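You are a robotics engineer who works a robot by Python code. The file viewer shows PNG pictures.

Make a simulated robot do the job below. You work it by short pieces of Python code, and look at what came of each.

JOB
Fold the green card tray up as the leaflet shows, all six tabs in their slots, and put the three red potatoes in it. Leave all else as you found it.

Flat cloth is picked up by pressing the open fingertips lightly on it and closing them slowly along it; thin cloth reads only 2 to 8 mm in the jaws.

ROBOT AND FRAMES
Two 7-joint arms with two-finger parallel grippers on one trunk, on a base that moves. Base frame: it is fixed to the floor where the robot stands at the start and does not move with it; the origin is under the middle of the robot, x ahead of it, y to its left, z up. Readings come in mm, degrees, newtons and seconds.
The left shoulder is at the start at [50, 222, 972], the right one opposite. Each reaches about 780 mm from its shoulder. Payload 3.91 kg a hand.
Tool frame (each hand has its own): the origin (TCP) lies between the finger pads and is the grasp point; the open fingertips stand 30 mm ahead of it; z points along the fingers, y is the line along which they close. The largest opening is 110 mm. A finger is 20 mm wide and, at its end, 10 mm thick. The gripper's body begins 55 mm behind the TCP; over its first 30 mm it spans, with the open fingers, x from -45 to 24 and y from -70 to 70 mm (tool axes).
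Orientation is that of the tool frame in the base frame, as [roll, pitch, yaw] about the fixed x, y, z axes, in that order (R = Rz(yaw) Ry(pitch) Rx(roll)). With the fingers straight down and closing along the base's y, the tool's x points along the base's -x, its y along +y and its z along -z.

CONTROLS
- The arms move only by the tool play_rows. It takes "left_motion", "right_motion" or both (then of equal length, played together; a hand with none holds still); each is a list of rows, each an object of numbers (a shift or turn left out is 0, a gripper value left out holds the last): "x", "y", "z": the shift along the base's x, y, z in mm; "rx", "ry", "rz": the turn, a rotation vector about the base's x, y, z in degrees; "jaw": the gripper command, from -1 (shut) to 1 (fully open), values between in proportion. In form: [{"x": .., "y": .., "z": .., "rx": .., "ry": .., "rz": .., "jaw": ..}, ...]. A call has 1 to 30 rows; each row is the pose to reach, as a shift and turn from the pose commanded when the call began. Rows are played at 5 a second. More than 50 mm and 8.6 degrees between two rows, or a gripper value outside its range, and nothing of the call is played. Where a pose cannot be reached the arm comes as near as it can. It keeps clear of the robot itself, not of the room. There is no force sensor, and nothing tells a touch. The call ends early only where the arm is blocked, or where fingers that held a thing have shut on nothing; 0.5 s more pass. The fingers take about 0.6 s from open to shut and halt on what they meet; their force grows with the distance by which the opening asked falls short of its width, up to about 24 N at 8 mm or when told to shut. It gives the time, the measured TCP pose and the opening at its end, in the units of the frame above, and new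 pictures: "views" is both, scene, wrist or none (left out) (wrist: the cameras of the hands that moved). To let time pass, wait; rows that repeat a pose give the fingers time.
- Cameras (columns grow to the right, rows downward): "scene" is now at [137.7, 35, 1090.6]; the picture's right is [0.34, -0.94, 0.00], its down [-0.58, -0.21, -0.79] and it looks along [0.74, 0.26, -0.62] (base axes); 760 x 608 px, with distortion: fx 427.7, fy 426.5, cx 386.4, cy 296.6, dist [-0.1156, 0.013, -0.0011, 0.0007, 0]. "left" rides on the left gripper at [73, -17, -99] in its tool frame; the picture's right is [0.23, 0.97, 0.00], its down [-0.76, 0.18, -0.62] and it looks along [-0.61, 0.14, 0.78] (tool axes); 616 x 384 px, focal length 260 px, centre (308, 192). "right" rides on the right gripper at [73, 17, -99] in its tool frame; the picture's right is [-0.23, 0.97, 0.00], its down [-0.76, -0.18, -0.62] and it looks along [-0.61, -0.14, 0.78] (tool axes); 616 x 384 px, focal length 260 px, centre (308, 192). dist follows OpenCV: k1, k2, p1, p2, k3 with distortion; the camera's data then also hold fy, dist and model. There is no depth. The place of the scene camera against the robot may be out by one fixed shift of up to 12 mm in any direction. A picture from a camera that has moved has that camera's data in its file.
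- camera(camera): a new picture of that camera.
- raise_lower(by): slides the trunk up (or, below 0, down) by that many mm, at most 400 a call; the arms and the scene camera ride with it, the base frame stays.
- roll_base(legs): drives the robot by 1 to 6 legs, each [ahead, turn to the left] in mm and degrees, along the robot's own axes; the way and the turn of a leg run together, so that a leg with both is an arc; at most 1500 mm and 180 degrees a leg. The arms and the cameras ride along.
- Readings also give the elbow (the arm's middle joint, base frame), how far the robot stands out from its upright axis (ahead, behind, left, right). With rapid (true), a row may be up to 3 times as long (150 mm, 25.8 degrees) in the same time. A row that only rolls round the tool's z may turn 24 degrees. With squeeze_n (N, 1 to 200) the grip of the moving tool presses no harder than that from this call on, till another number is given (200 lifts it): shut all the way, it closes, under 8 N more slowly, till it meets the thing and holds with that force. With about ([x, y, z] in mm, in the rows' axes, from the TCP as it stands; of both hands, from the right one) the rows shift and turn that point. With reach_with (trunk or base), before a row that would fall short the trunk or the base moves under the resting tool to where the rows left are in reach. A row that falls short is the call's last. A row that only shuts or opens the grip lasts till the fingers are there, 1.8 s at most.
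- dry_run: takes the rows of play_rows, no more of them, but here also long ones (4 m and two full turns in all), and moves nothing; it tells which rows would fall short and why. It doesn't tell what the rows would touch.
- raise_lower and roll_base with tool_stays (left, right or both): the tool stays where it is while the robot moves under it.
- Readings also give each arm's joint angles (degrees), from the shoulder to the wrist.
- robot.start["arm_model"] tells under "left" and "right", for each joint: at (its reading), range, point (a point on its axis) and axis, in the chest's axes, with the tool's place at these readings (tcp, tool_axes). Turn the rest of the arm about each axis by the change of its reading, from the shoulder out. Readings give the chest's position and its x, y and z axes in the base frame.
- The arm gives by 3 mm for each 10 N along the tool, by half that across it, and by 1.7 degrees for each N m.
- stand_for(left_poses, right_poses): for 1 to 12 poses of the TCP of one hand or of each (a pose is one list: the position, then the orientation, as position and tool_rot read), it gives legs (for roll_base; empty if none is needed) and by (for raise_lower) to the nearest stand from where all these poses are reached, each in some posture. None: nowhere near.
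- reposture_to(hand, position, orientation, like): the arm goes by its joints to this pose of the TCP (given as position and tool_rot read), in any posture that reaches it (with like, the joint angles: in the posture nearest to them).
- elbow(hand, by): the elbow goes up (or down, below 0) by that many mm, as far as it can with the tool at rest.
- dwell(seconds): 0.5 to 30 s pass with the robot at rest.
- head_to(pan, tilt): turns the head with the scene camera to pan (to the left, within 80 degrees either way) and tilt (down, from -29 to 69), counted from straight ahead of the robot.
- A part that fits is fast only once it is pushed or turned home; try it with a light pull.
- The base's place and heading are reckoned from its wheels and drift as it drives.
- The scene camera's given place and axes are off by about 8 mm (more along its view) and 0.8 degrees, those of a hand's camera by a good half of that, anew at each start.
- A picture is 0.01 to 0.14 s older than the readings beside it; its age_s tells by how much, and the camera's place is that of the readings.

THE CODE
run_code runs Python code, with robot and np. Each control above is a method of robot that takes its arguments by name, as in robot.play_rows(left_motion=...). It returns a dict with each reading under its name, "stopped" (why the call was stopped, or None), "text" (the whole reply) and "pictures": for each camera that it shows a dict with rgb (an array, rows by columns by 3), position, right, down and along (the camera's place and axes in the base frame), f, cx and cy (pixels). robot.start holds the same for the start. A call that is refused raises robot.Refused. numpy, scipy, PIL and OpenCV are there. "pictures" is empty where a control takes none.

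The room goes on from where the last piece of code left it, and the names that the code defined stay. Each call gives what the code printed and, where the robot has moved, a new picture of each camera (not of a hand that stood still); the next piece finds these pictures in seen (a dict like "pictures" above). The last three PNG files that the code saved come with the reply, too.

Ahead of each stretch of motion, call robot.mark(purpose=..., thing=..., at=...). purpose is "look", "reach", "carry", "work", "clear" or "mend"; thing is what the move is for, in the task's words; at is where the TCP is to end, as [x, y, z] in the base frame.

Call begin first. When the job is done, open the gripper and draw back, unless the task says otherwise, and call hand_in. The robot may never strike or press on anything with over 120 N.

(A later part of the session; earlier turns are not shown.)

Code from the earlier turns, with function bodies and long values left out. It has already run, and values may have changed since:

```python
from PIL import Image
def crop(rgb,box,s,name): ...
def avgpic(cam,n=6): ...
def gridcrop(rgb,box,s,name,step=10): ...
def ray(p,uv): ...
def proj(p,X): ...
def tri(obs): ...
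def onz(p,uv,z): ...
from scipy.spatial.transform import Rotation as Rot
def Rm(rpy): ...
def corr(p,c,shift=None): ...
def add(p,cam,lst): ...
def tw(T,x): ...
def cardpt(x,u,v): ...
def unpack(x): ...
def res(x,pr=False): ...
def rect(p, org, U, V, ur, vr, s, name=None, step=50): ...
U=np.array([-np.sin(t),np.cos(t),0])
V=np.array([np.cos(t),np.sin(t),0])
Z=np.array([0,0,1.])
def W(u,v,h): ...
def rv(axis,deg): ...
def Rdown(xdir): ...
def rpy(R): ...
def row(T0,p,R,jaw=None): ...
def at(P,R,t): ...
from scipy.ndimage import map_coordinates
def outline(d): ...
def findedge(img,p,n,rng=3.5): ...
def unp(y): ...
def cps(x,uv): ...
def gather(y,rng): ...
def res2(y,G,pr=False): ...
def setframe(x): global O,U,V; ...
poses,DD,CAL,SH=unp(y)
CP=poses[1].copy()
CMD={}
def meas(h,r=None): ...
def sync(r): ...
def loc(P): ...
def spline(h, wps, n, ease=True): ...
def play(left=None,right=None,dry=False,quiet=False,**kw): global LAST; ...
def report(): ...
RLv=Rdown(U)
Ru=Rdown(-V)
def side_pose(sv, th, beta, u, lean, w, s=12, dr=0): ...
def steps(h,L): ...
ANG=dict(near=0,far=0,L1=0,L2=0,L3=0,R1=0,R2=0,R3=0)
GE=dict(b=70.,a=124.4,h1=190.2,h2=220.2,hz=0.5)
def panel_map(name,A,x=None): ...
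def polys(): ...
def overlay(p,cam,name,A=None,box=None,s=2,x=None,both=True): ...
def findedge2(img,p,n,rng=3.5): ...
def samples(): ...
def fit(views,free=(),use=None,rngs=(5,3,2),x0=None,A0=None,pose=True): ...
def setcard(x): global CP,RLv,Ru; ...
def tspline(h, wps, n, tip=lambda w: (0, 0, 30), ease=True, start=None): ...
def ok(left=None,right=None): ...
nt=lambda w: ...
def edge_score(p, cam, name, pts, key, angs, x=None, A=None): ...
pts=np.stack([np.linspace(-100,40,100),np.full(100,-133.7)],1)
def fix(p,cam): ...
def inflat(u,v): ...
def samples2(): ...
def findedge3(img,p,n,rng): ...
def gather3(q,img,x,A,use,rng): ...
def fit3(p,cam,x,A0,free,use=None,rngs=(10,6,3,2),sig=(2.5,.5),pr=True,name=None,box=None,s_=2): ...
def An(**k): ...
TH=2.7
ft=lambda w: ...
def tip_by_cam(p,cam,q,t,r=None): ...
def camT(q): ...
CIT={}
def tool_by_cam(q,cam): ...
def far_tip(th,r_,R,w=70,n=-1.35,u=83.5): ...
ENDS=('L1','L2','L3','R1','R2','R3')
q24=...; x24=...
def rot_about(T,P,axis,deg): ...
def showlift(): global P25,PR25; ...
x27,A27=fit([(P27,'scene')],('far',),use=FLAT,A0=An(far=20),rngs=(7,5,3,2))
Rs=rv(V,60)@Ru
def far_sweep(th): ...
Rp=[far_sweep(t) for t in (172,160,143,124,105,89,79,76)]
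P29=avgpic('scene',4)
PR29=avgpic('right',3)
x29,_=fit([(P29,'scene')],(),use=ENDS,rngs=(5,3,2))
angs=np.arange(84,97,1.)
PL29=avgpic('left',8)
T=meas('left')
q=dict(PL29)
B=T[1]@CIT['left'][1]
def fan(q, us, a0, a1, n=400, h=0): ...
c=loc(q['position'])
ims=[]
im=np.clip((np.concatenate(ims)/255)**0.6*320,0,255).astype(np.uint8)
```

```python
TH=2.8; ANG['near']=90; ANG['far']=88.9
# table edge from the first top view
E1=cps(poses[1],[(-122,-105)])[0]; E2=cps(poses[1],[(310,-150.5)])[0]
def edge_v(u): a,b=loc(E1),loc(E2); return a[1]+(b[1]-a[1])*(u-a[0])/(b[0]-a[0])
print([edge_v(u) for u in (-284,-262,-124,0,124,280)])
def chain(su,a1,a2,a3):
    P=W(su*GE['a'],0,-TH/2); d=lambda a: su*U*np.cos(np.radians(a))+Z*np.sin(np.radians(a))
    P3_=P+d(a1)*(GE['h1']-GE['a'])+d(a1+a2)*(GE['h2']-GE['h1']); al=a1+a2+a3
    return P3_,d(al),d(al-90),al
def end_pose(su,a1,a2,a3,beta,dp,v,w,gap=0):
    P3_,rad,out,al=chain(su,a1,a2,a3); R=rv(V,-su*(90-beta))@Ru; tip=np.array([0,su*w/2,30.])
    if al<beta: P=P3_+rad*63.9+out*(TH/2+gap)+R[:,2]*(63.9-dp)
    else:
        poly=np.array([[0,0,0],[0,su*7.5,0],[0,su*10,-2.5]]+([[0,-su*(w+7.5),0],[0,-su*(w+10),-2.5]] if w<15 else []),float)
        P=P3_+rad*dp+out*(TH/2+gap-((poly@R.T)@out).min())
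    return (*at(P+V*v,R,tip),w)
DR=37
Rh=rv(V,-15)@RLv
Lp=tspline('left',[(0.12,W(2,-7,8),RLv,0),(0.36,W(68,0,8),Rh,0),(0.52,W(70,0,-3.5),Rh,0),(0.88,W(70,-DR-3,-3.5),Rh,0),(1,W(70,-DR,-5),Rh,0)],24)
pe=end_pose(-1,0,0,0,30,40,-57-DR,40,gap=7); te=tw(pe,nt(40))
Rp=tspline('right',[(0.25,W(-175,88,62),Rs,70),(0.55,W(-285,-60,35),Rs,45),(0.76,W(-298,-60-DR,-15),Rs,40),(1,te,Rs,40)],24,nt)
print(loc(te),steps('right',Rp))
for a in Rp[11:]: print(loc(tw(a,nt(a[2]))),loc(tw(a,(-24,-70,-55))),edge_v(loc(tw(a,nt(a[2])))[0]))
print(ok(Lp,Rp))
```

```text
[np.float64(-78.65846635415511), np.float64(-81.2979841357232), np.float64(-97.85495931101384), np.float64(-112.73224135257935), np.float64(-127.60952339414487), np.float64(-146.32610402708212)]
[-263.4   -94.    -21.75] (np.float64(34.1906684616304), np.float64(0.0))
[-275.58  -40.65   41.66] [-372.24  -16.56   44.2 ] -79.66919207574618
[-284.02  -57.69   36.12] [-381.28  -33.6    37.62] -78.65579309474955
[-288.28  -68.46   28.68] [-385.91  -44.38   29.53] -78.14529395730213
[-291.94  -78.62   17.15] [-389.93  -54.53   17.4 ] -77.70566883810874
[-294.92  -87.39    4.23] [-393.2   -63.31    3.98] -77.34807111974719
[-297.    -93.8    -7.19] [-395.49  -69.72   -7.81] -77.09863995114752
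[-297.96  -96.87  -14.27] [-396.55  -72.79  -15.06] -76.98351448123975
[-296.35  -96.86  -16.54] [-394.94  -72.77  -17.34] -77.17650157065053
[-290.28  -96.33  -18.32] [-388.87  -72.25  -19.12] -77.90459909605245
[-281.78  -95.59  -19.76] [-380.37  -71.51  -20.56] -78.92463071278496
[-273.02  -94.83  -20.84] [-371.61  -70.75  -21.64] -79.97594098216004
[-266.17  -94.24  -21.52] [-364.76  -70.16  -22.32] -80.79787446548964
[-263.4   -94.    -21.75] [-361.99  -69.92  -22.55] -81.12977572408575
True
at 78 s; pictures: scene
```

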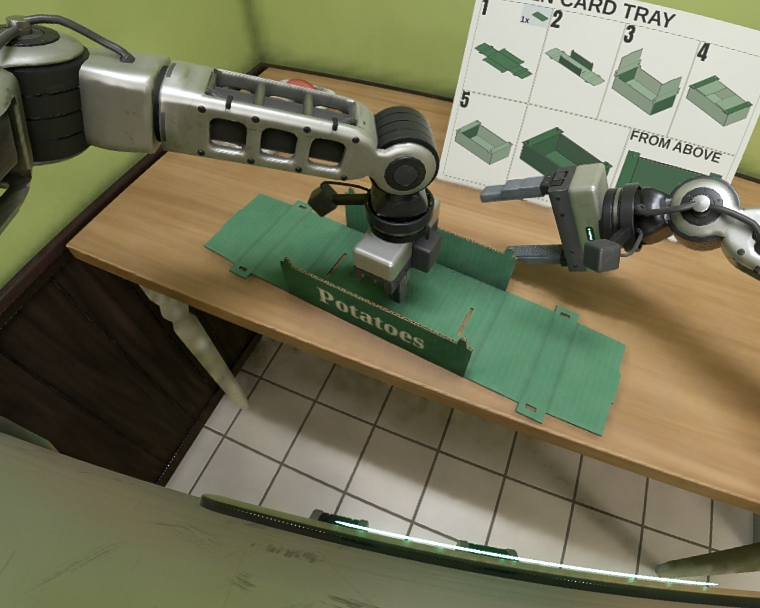

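```python
DR=42
Lp=tspline('left',[(0.12,W(2,-7,8),RLv,0),(0.36,W(68,0,8),Rh,0),(0.52,W(70,0,-3.5),Rh,0),(0.88,W(70,-DR-3,-3.5),Rh,0),(1,W(70,-DR,-5),Rh,0)],24)
pe=end_pose(-1,0,0,0,30,40,-59-DR,70,gap=6); te=tw(pe,nt(70))
Rp=tspline('right',[(0.25,W(-175,88,62),Rs,76),(0.55,W(-285,-66,35),Rs,70),(0.76,W(-298,-61-DR,-14),Rs,70),(1,te,Rs,70)],24,nt)
if ok(Lp,Rp):
    robot.mark(purpose="reach",thing="underside of the tray's right end flap",at=[float(v) for v in Rp[-1][0]])
    r=play(Lp,Rp)
    P30=avgpic('scene',3); PR30=avgpic('right',3)
    c=W(0,-DR,0); x30,_=fit([(P30,'scene')],(),use=ENDS,rngs=(12,8,5,3,2),x0=np.r_[c[:2],CP[2:]])
    q30,A30=fit3(PR30,'right',x30,ANG,('near','far'),name='a.png'); setcard(x30); print(loc(tw(tool_by_cam(q30,'right'),nt(70))))
```

```text
left tcp(u,v,h) [ 77.82 -41.4   31.27] err [0.06 0.6  7.29] rot [-0.19 -0.1  -0.13] w 0.2 q [77.7, 46.6, -101.3, 99.8, 90.8, -62.7, -56.8] elb [495.2, 427.5, 1068.9]
right tcp(u,v,h) [-272.22 -101.25   25.07] err [-0.33 -0.26  0.5 ] rot [ 0.   -0.2  -0.13] w 71.1 q [-29.8, 60.4, -15.6, 127.3, -83.5, 31.5, -161.1] elb [222.6, -477.3, 981.3]
t 84.5 chest [230.5, 0.6, 1121.2]
pose [630.16  88.85 -14.64 763.13] d(u,v,yaw) [ -0.2  -34.51] 2.98 {} sd [0.07 0.09 0.02] n {'L1': 13, 'L2': 10, 'L3': 46, 'R1': 26, 'R2': 20, 'R3': 32} med 0.18
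right {'near': 89.3, 'far': 86.9} sd [0.16 0.49] cam [ 1.43  2.31  0.35  0.29  0.13 -0.02] n {'near': 86, 'far': 75, 'L1': 29, 'L2': 11, 'L3': 5, 'R1': 33, 'R2': 17, 'R3': 25} med 0.24 cost 0.34
[-259.6   -79.16  -19.34]
at 85 s; pictures: scene, right, left, a.png
```

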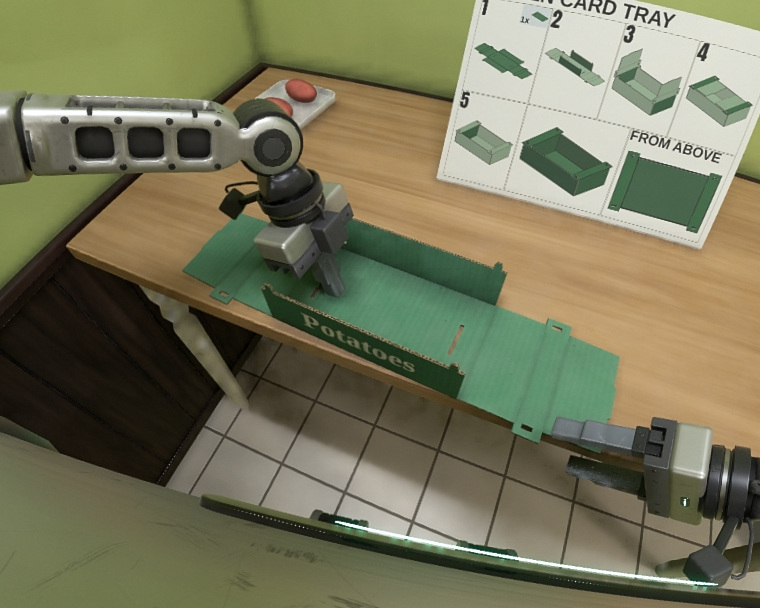

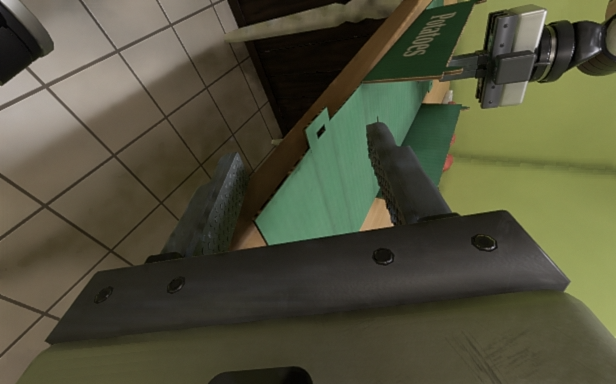

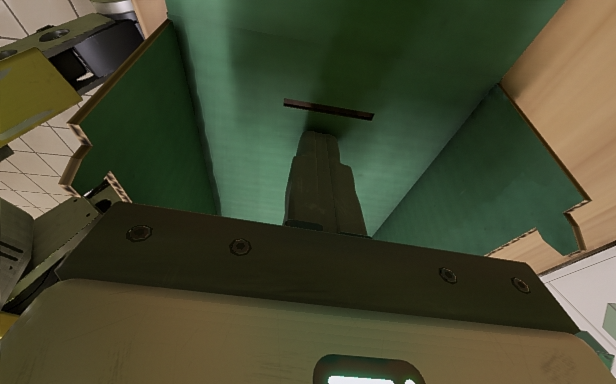

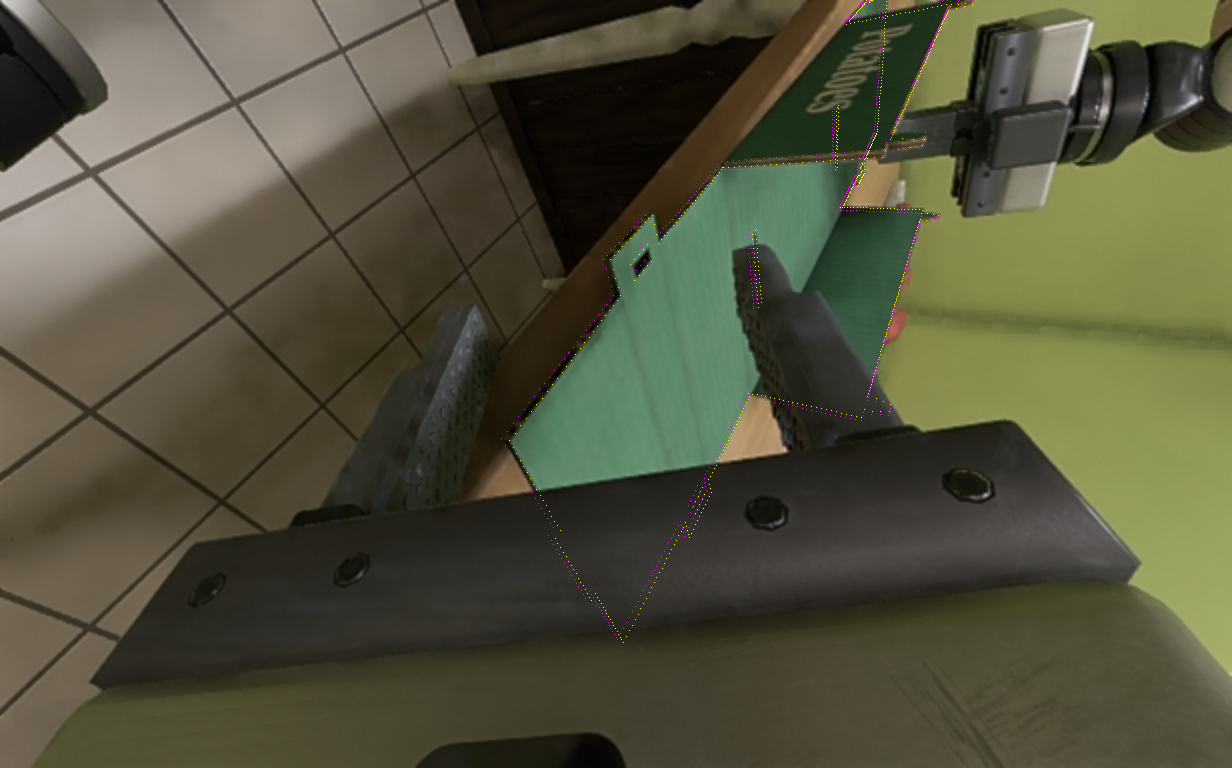

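```python
print([edge_v(u) for u in (-284,0,284)])
pc,Rc=CMD['left']
Lp=spline('left',[(0.85,pc-V*47,rv(Z,5)@Rc,0),(1,pc-V*45,rv(Z,6)@Rc,0)],11)
if ok(Lp):
    robot.mark(purpose="work",thing="green card tray: draw its end flaps over the table edge",at=[float(v) for v in Lp[-1][0]])
    r=play(Lp)
    P31=avgpic('scene',3); PR31=avgpic('right',3)
    c=W(0,-37,0); x31,_=fit([(P31,'scene')],(),use=ENDS,rngs=(12,8,5,3,2),x0=np.r_[c[:2],CP[2]+3,CP[3]])
    q31,A31=fit3(PR31,'right',x31,ANG,('near','far'),name='a.png'); setcard(x31); print(loc(tw(tool_by_cam(q31,'right'),nt(70))))
    print([edge_v(u) for u in (-284,0,284)])
```

```text
[np.float64(-58.654270846190805), np.float64(-77.82128824413232), np.float64(-96.98830564207384)]
left tcp(u,v,h) [ 77.46 -45.1   30.47] err [-0.78  3.33  6.49] rot [-0.79 -0.26 -0.27] w 0.2 q [76.4, 54.1, -102.2, 111.4, 84.5, -60.0, -45.8] elb [462.7, 454.8, 1072.6]
right tcp(u,v,h) [-268.2   -80.48   24.97] err [-0.34  0.04  0.4 ] rot [ 0.01 -0.2  -0.13] w 71.1 q [-29.9, 60.3, -15.6, 127.3, -83.5, 31.5, -161.1] elb [222.6, -477.3, 981.3]
t 87.0 chest [230.9, 0.5, 1121.2]
pose [597.88  96.76  -9.81 763.13] d(u,v,yaw) [ -0.51 -33.23] 4.83 {} sd [0.1  0.1  0.03] n {'L1': 13, 'L2': 2, 'L3': 29, 'R1': 26, 'R2': 18, 'R3': 38} med 0.25
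right {'near': 88.8, 'far': 86.9} sd [0.14 0.32] cam [ 1.31  2.52 -0.13  0.29  0.13 -0.02] n {'near': 41, 'far': 87, 'L1': 18, 'L2': 13, 'L3': 3, 'R1': 35, 'R2': 21, 'R3': 27} med 0.28 cost 0.346
[-254.81  -67.56  -19.43]
[np.float64(-49.25641796409002), np.float64(-44.462707332071915), np.float64(-39.66899670005382)]
at 87 s; pictures: scene, left, a.png
```

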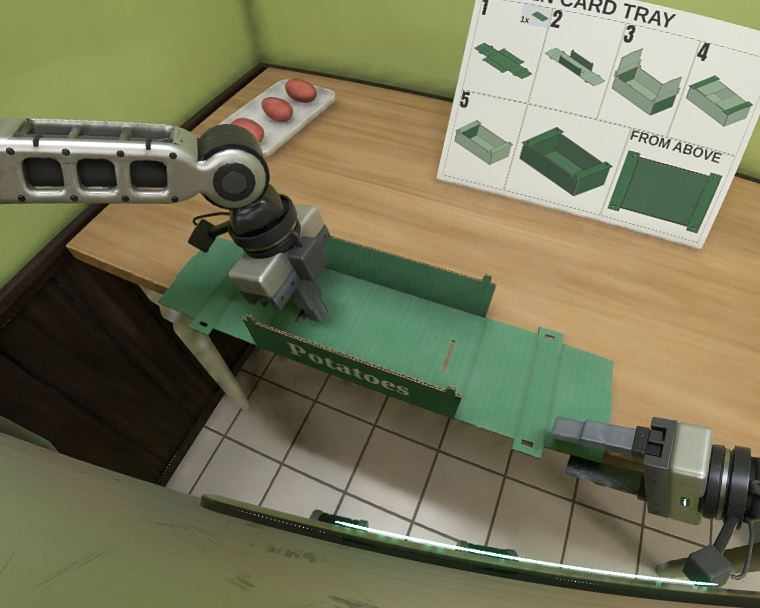

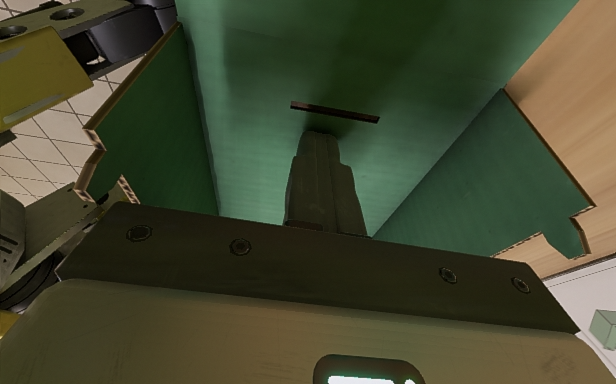

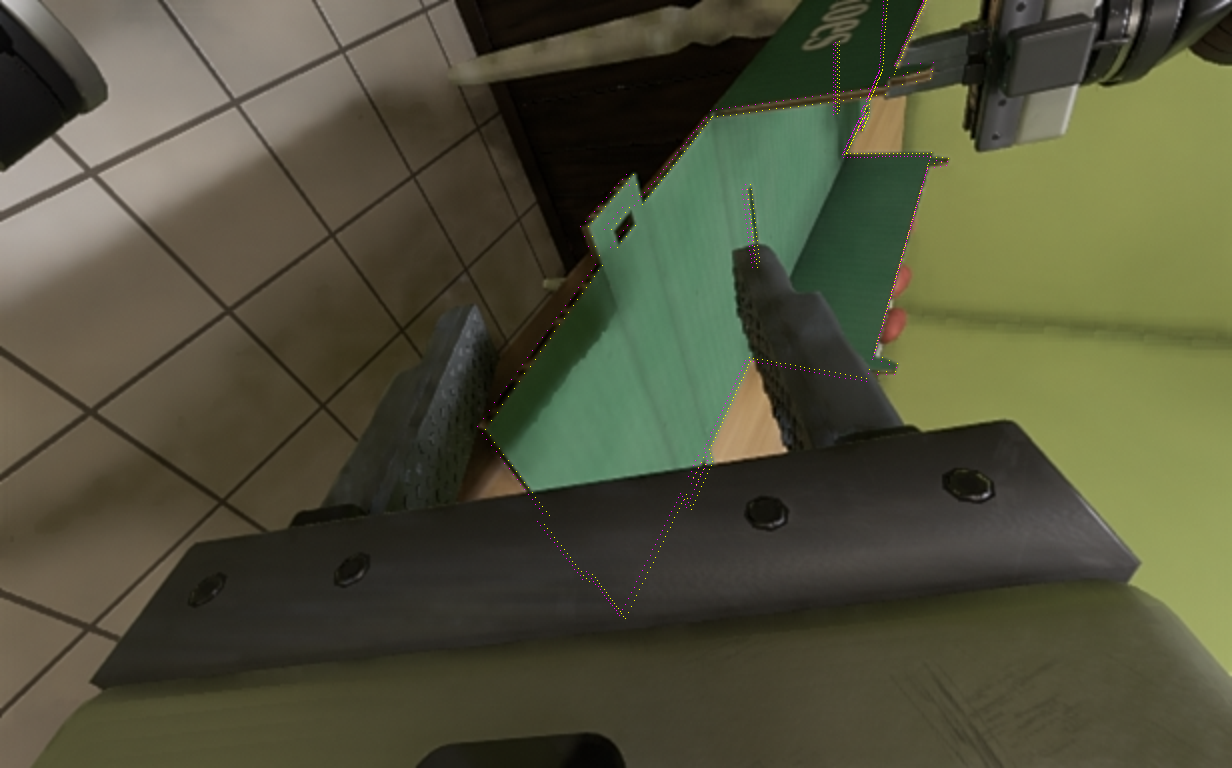

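```python
PL31=avgpic('left',6)
def camfromtool(p,cam,T=None):
    T=T or meas(cam); q=dict(p); B=T[1]@CIT[cam][1]; q.update(position=T[0]+T[1]@CIT[cam][0],right=B[:,0],down=B[:,1],along=B[:,2],fixed=True); return q
q,A=fit3(camfromtool(PL31,'left'),'left',x31,ANG,('near','far'),name='a.png',rngs=(12,8,5,3,2)); print(loc(tw(tool_by_cam(q,'left'),(0,0,30))))
fit3(P31,'scene',x31,ANG,('near','far'),rngs=(4,3,2))
g=np.clip((PL31['rgb']/255.)**0.6*330,0,255).astype(np.uint8)
gridcrop(g,(60,10,230,220),5.5,'b.png');gridcrop(g,(470,70,616,270),5.5,'c.png')
```

```text
left {'near': 89.2, 'far': 86.5} sd [0.12 0.23] cam [-1.09 -0.32 -1.93 -0.43  0.2   0.1 ] n {'base': 28, 'near': 31, 'far': 32, 'L1': 9} med 0.26 cost 0.301
[71.63 -5.78  3.24]
scene {'near': 88.8, 'far': 86.8} sd [0.15 0.12] cam [ 0.77  0.6   0.26  0.06 -0.05 -0.01] n {'base': 35, 'near': 75, 'far': 81, 'L1': 17, 'L2': 13, 'L3': 64, 'R1': 36, 'R2': 44, 'R3': 55} med 0.17 cost 0.184
at 87 s; pictures: a.png, b.png, c.png
```

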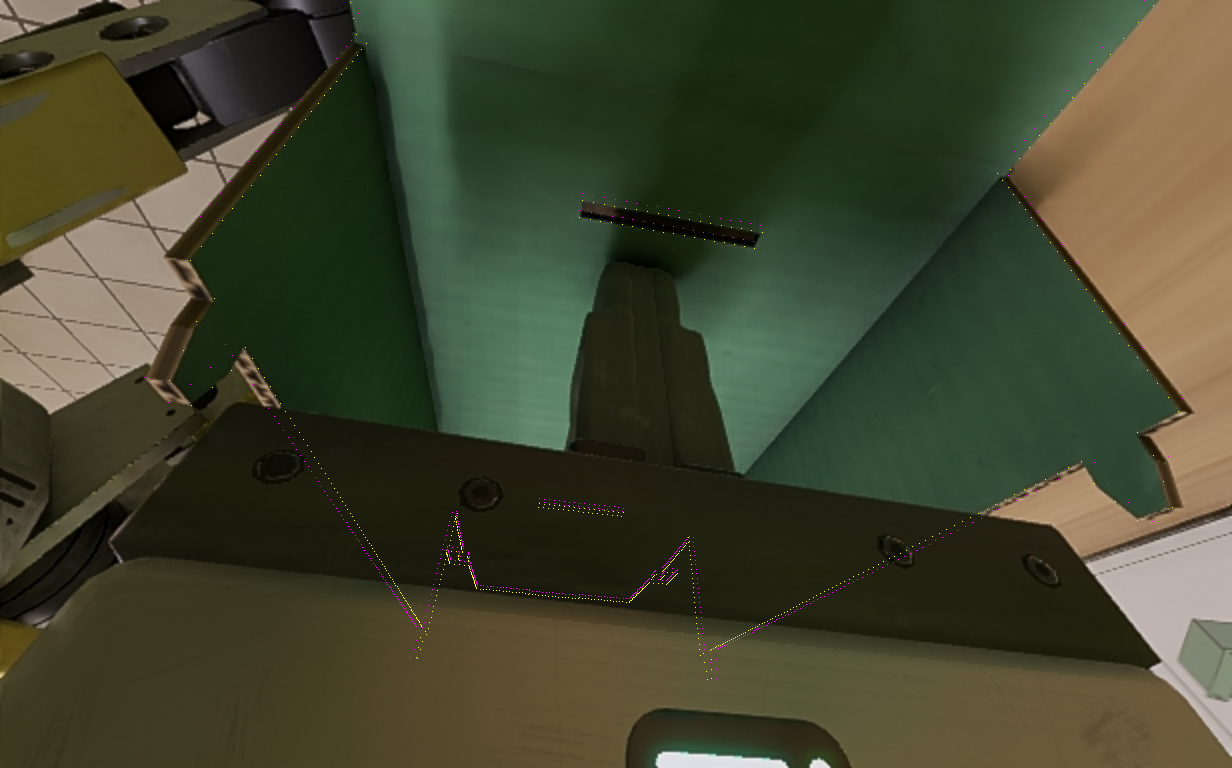

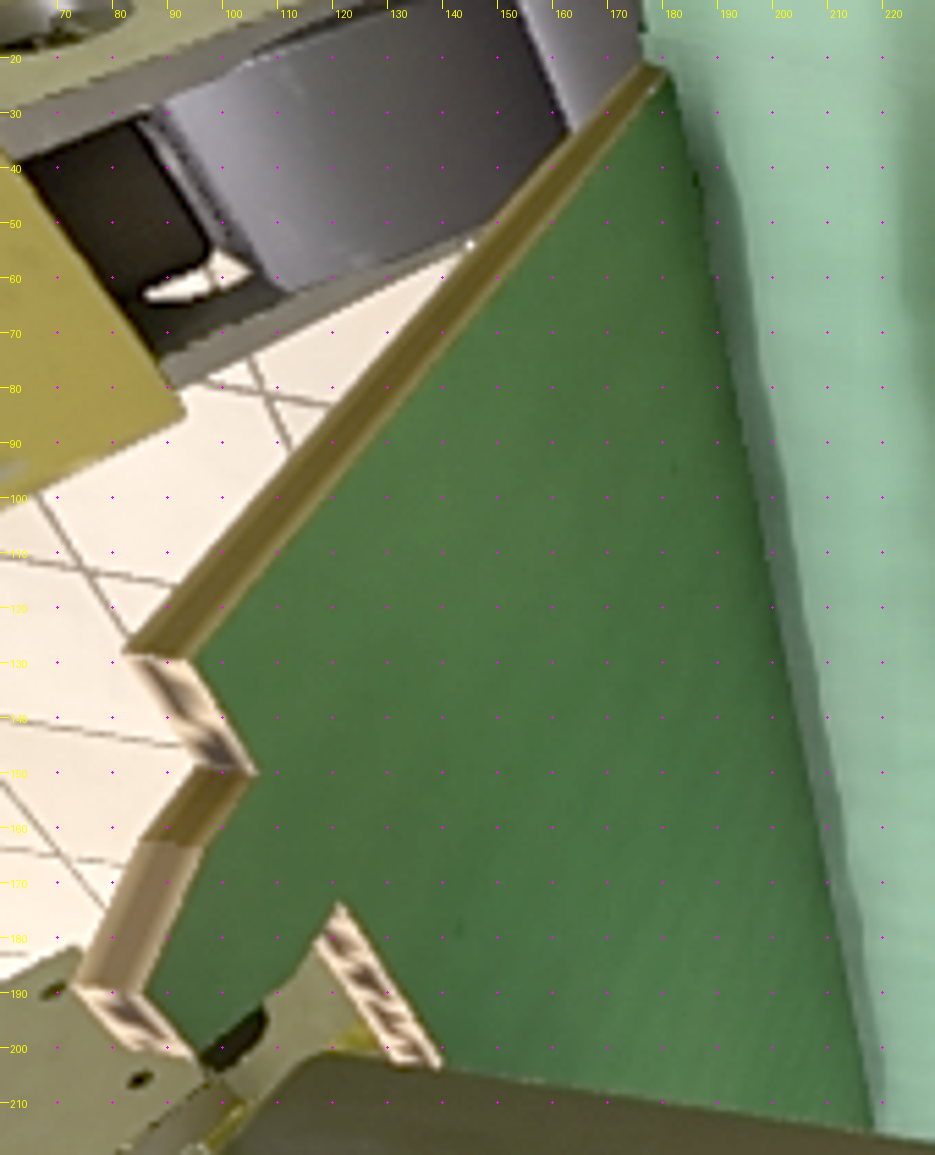

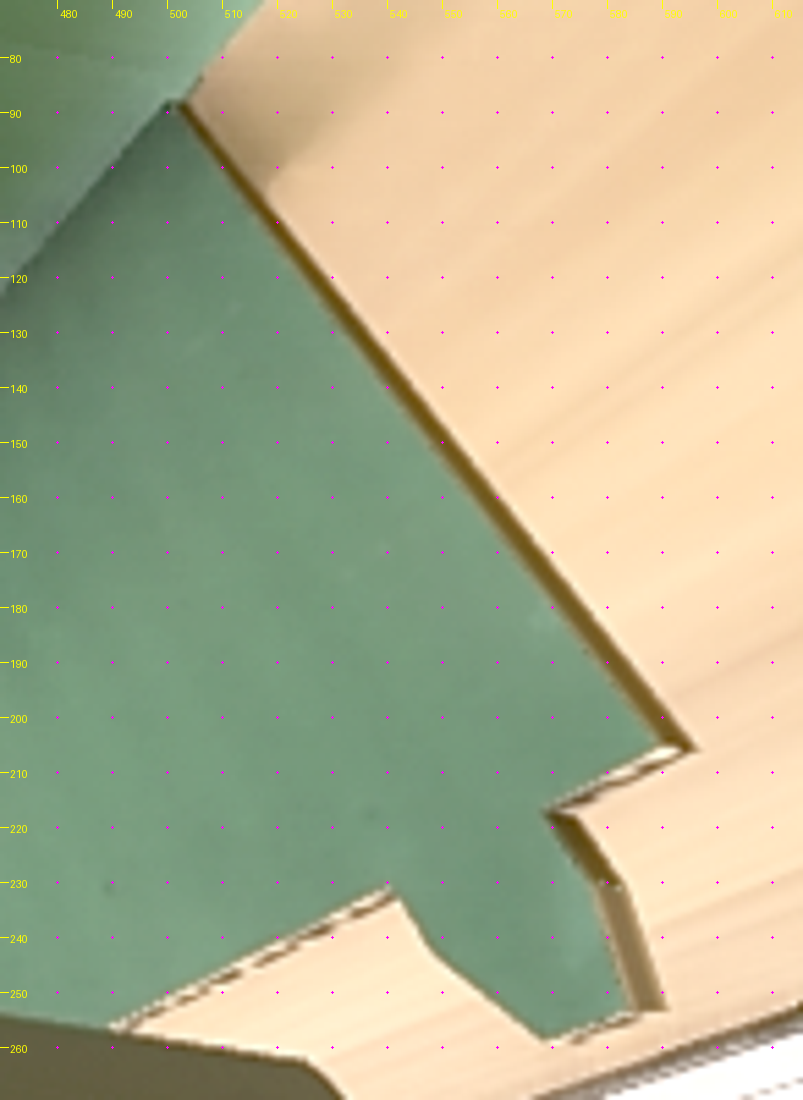

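```python
ANG['near']=88.9; ANG['far']=86.8
s0=side_pose(-1,82,90,66,12,66,14)
c0=loc(tw(s0,(0,0,30))); print(c0,loc(tw(CMD['left'],(0,0,30))))
Lp=tspline('left',[(0.12,W(71,-6,6),CMD['left'][1],0),(0.5,W(68,-18,72),s0[1],56),(0.75,W(66,c0[1],74),s0[1],66),(1,W(*c0),s0[1],66)],11)
Lp+=[side_pose(-1,t,90,66,12,66,14) for t in (87,93,97,95,92,89,86,83)]
if ok(Lp):
    robot.mark(purpose="work",thing="near long side: nudge it upright",at=[float(v) for v in Lp[-1][0]])
    r=play(Lp)
    P32=avgpic('scene',4); PL32=avgpic('left',3); PR32=avgpic('right',3)
    x32,_=fit([(P32,'scene')],(),use=ENDS,rngs=(5,3,2))
    fit3(P32,'scene',x32,ANG,('near','far'),rngs=(4,3,2))
    q32,A32=fit3(PR32,'right',x32,ANG,('near','far'),name='a.png')
```

```text
[ 66.   -47.25  47.49] [72.   -8.76 -5.  ]
left tcp(u,v,h) [ 71.13 -46.07  77.27] err [-1.11  0.08  0.27] rot [-0.2  -0.1  -0.05] w 66.3 q [81.5, 58.8, -101.1, 125.2, 82.2, -67.4, -33.5] elb [448.9, 468.7, 1093.2]
right tcp(u,v,h) [-262.77  -68.5    24.57] err [-0.35  1.13  0.  ] rot [ 0.03 -0.2  -0.13] w 71.1 q [-29.8, 60.3, -15.6, 127.3, -83.5, 31.5, -161.2] elb [222.6, -477.3, 981.3]
t 91.2 chest [231.6, 1.2, 1121.2]
pose [603.32  94.81 -10.7  763.13] d(u,v,yaw) [-0.99  5.7 ] -0.89 {} sd [0.1  0.09 0.03] n {'L1': 12, 'L2': 5, 'L3': 29, 'R1': 26, 'R2': 18, 'R3': 37} med 0.19
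scene {'near': 89.5, 'far': 86.7} sd [0.16 0.12] cam [ 1.14 -0.38  0.01 -0.06 -0.11 -0.04] n {'base': 47, 'near': 56, 'far': 103, 'L1': 17, 'L2': 18, 'L3': 47, 'R1': 36, 'R2': 44, 'R3': 60} med 0.19 cost 0.155
right {'near': 89.2, 'far': 87.1} sd [0.15 0.31] cam [ 0.93  2.23 -1.26  0.42  0.14 -0.1 ] n {'near': 47, 'far': 87, 'L1': 18, 'L2': 13, 'L3': 4, 'R1': 35, 'R2': 23, 'R3': 26} med 0.22 cost 0.328
at 91 s; pictures: scene, left, a.png
```

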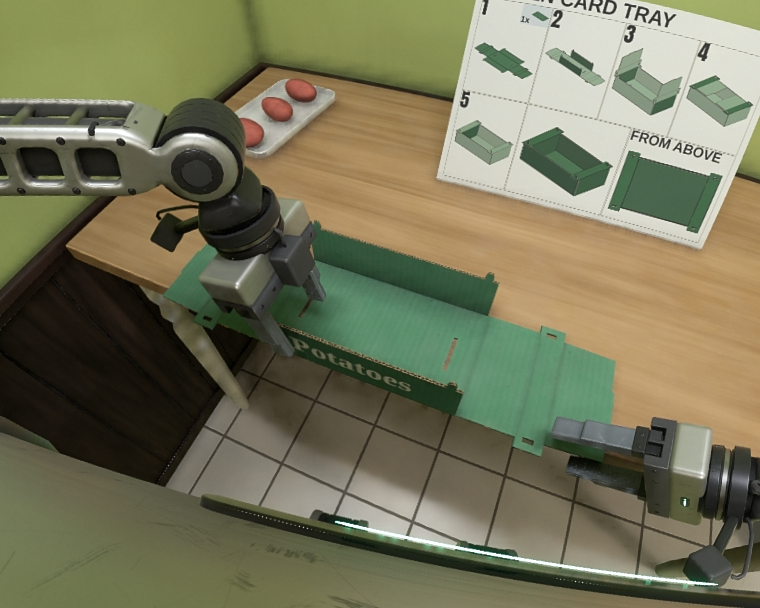

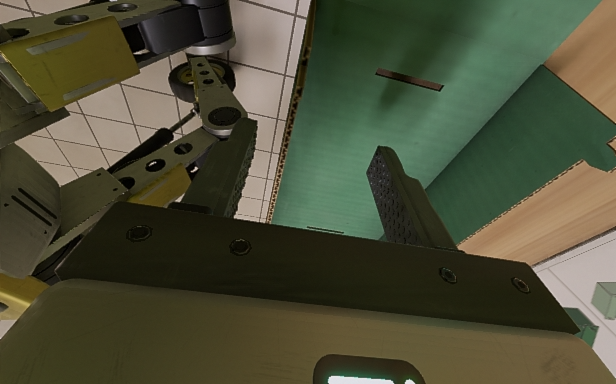

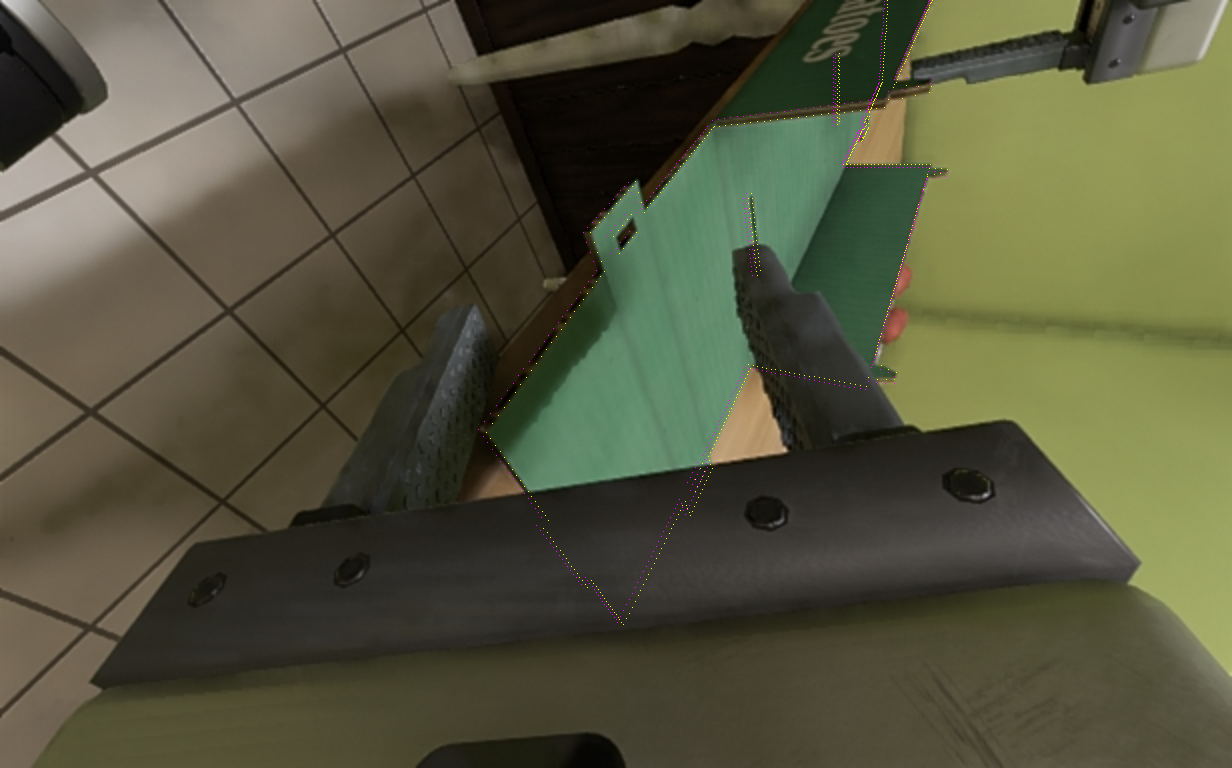

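```python
setcard(x32); ANG['near']=89.4
def Rg(t): return rv(U,-t)@rv(V,-12)@RLv
t0=loc(tw(CMD['left'],nt(66)))
Lp=tspline('left',[(0.17,W(t0[0],t0[1]+1,75),CMD['left'][1],66),(0.48,W(62,14,74),Rg(3),66),(0.72,W(62,14,7),Rg(3),66),(0.84,W(62,14,-5),Rg(3),66),(1,W(62,14,-5),Rg(9.5),66)],20,nt)
if ok(Lp):
    robot.mark(purpose="reach",thing="green card tray: hold its floor down and its far side upright",at=[float(v) for v in Lp[-1][0]])
    r=play(Lp)
def look(free=('near','far'),use=None,pose_use=None,n=3,names=('a.png','b.png','c.png'),rngs=(8,5,3,2)):
    global PS,PLh,PRh,xs,As,qL,qR,qS
    PS=avgpic('scene',n); PLh=avgpic('left',n); PRh=avgpic('right',n)
    xs,_=fit([(PS,'scene')],(),use=pose_use or ENDS,rngs=(5,3,2))
    qS,As=fit3(PS,'scene',xs,ANG,free,rngs=(5,3,2),use=use,name=names[0],box=(150,150,660,480),s_=2.6)
    qL,_=fit3(camfromtool(PLh,'left'),'left',xs,As,[k for k in free if k in('near','far')],use=use,name=names[1],rngs=rngs)
    qR,_=fit3(camfromtool(PRh,'right'),'right',xs,As,free,use=use,name=names[2],rngs=rngs)
look(); print(loc(tw(tool_by_cam(qR,'right'),nt(70))),edge_v(-270))
```

```text
left tcp(u,v,h) [67.42 42.29 35.97] err [-0.82  0.59  6.58] rot [ 0.98  0.27 -0.19] w 66.4 q [78.8, 47.0, -102.7, 105.9, 77.5, -57.9, -40.4] elb [492.7, 428.3, 1075.1]
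right tcp(u,v,h) [-263.1   -70.58   24.47] err [-0.53  0.66 -0.1 ] rot [ 0.02 -0.2  -0.23] w 71.1 q [-29.8, 60.3, -15.6, 127.3, -83.5, 31.5, -161.1] elb [222.6, -477.3, 981.3]
t 95.4 chest [229.8, 0.8, 1121.1]
pose [603.59  94.74 -10.75 763.13] d(u,v,yaw) [-0.02  0.28] -0.05 {} sd [0.08 0.09 0.02] n {'L1': 13, 'L2': 10, 'L3': 45, 'R1': 26, 'R2': 18, 'R3': 39} med 0.21
scene {'near': 89.5, 'far': 89.7} sd [0.14 0.12] cam [ 0.97 -0.06  0.34 -0.01 -0.08  0.01] n {'base': 45, 'near': 71, 'far': 72, 'L1': 18, 'L2': 30, 'L3': 72, 'R1': 36, 'R2': 44, 'R3': 61} med 0.11 cost 0.127
left {'near': 88.6, 'far': 89.0} sd [0.59 0.22] cam [-0.54 -0.25 -1.8  -0.19  0.23 -0.03] n {'base': 28, 'near': 10, 'far': 40, 'L1': 2} med 0.2 cost 0.286
right {'near': 89.2, 'far': 89.5} sd [0.15 0.32] cam [ 0.33  0.93 -0.45  0.33  0.36 -0.2 ] n {'near': 48, 'far': 89, 'L1': 18, 'L2': 5, 'L3': 4, 'R1': 35, 'R2': 24, 'R3': 26} med 0.28 cost 0.374
[-254.57  -69.31  -19.65] -50.52315608882827
at 96 s; pictures: scene, left, a.png, b.png, c.png
```

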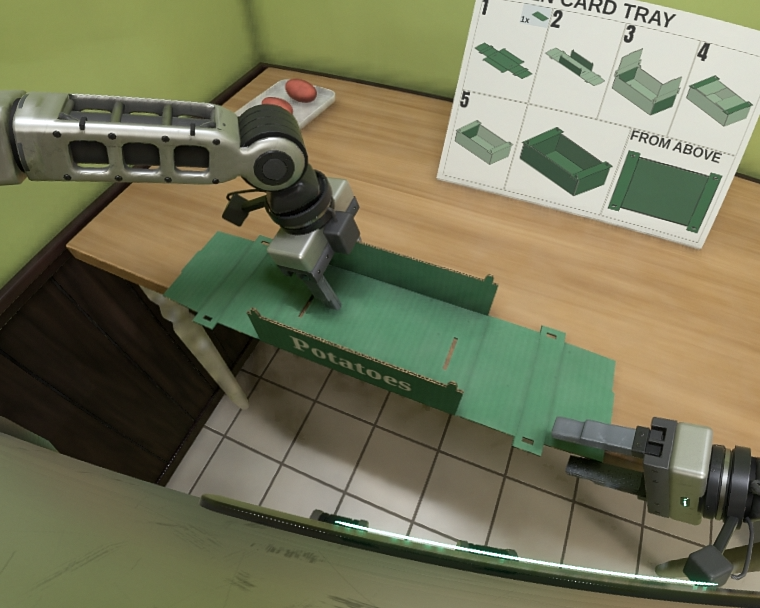

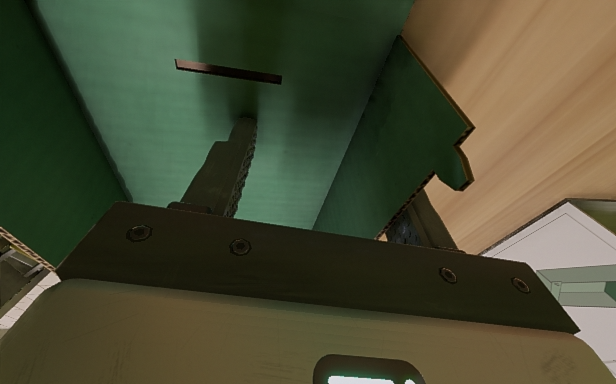

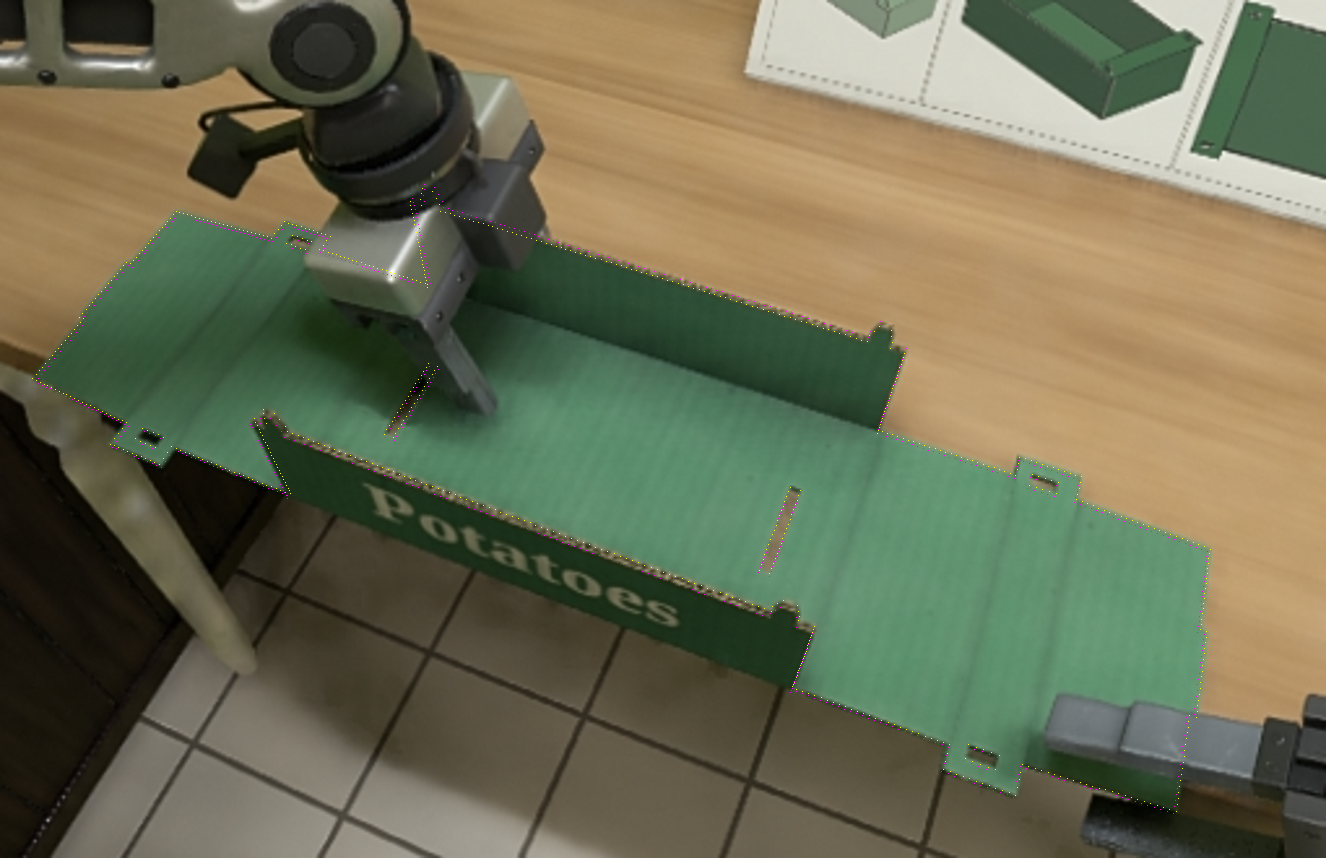

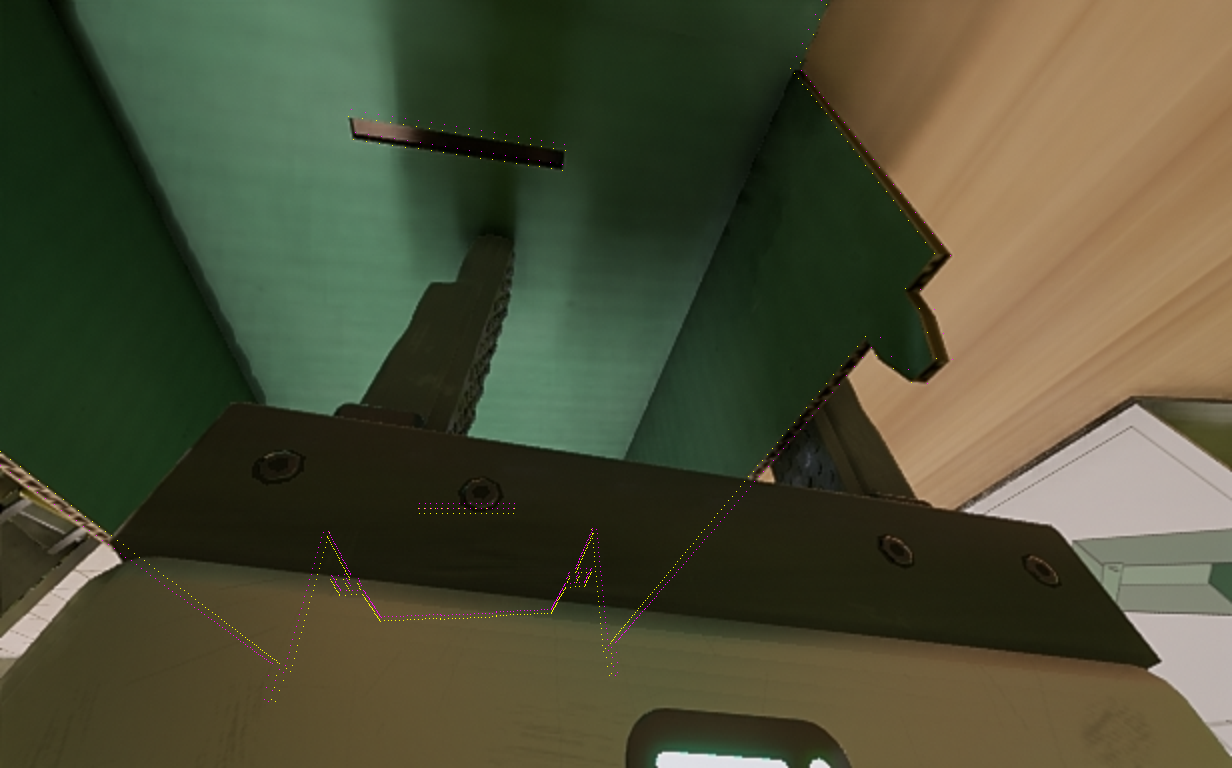

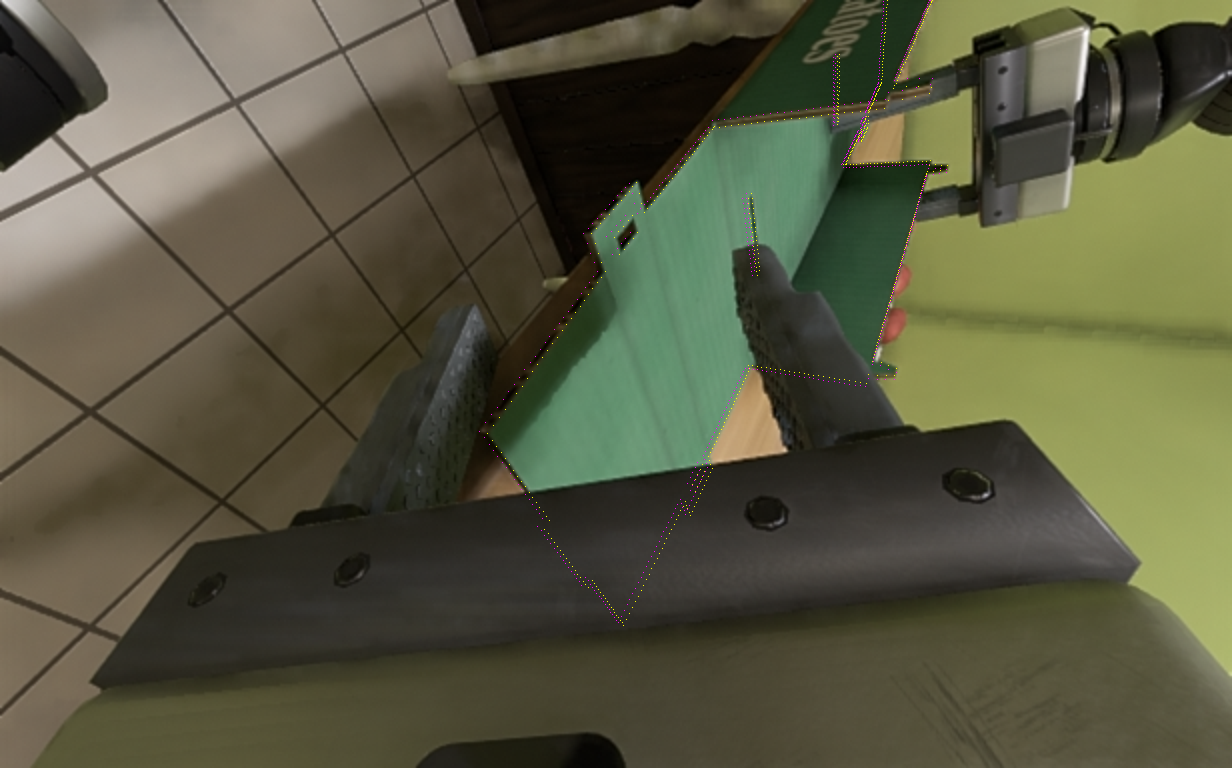

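```python
setcard(xs); ANG['far']=90.1
p0,R0=CMD['right']
def blend(T,R0,f,t):  # keep the tool point t, turn only part of the way from R0
    R=Rot.from_rotvec(f*Rot.from_matrix(T[1]@R0.T).as_rotvec()).as_matrix()@R0
    return (*at(tw(T,t),R,t),T[2])
Rp=[(p0+V*4+Z*2-U*2,R0,70),(p0+V*6+Z*7-U*4,R0,70)]
for a,v_,f in ((5,-60,0.1),(11,-52,0.35),(19,-45,0.65),(27,-42,0.9),(33,-40,1),(35,-40,1)):
    Rp.append(blend(end_pose(-1,a,0,0,30+a*0.1,36,v_,70),R0,f,nt(70)))
Rq=[end_pose(-1,a,0,0,33.5+(a-35)*0.3,36+(a-35)*0.05,-40+(a-35)*0.2,70) for a in (45,60,75,90)]+[end_pose(-1,90.4,a,0,50+a*0.35,40,-25,70) for a in (20,45,70,90)]+[end_pose(-1,90.4,90,a,81+a*0.3,50,-15,70) for a in (30,60,90)]
print(ok(right=Rp+Rq))
Lp=tspline('left',[(0.3,tw(CMD['left'],nt(66)),rv(U,-0.7)@CMD['left'][1],66),(1,tw(CMD['left'],nt(66)),rv(U,-0.7)@CMD['left'][1],66)],len(Rp),nt)
if ok(Lp,Rp):
    robot.mark(purpose="work",thing="fold the right end of the green card tray up",at=[float(v) for v in Rp[-1][0]])
    r=play(Lp,Rp)
    ANG.update(R1=28,R2=10,R3=5); LE=('L1','L2','L3','near','far')
    look(('near','far','R1','R2','R3'),pose_use=LE)
```

```text
True
left tcp(u,v,h) [66.51 41.22 36.27] err [-1.77  0.28  6.54] rot [0.7  0.23 0.01] w 66.4 q [78.7, 47.5, -102.8, 106.9, 76.0, -57.3, -39.3] elb [490.0, 429.9, 1073.8]
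right tcp(u,v,h) [-239.15  -39.16  117.47] err [-0.28  0.84 -1.33] rot [-0.   -0.3   0.25] w 70.9 q [-7.0, 66.0, -17.6, 135.7, -86.6, 45.7, -137.2] elb [282.4, -492.2, 993.7]
t 97.5 chest [229.9, 0.8, 1121.1]
pose [604.2   94.57 -10.46 763.13] d(u,v,yaw) [-0.06  0.63] 0.29 {} sd [0.14 0.11 0.04] n {'near': 2, 'far': 49, 'L1': 13, 'L2': 9, 'L3': 44} med 0.22
scene {'near': 89.6, 'far': 90.8, 'R1': 28.6, 'R2': 8.8, 'R3': 5.8} sd [0.12 0.14 0.32 0.92 0.88] cam [ 1.17 -0.36  0.75 -0.05 -0.12  0.08] n {'base': 45, 'near': 70, 'far': 72, 'L1': 18, 'L2': 30, 'L3': 72, 'R1': 36, 'R2': 44, 'R3': 61} med 0.19 cost 0.139
left {'near': 88.4, 'far': 89.9} sd [0.61 0.22] cam [ 0.41 -0.7  -2.61 -0.21  0.05  0.01] n {'base': 28, 'near': 10, 'far': 39, 'L1': 2} med 0.3 cost 0.287
right {'near': 89.2, 'far': 89.6, 'R1': 29.0, 'R2': 8.7, 'R3': 5.7} sd [0.11 0.24 0.18 0.49 0.47] cam [ 1.46  1.49 -3.25  0.2   0.19  0.06] n {'base': 29, 'near': 43, 'far': 82, 'L1': 26, 'L2': 6, 'L3': 33, 'R1': 35, 'R2': 27, 'R3': 37} med 0.19 cost 0.241
at 98 s; pictures: scene, right, a.png, b.png, c.png
```

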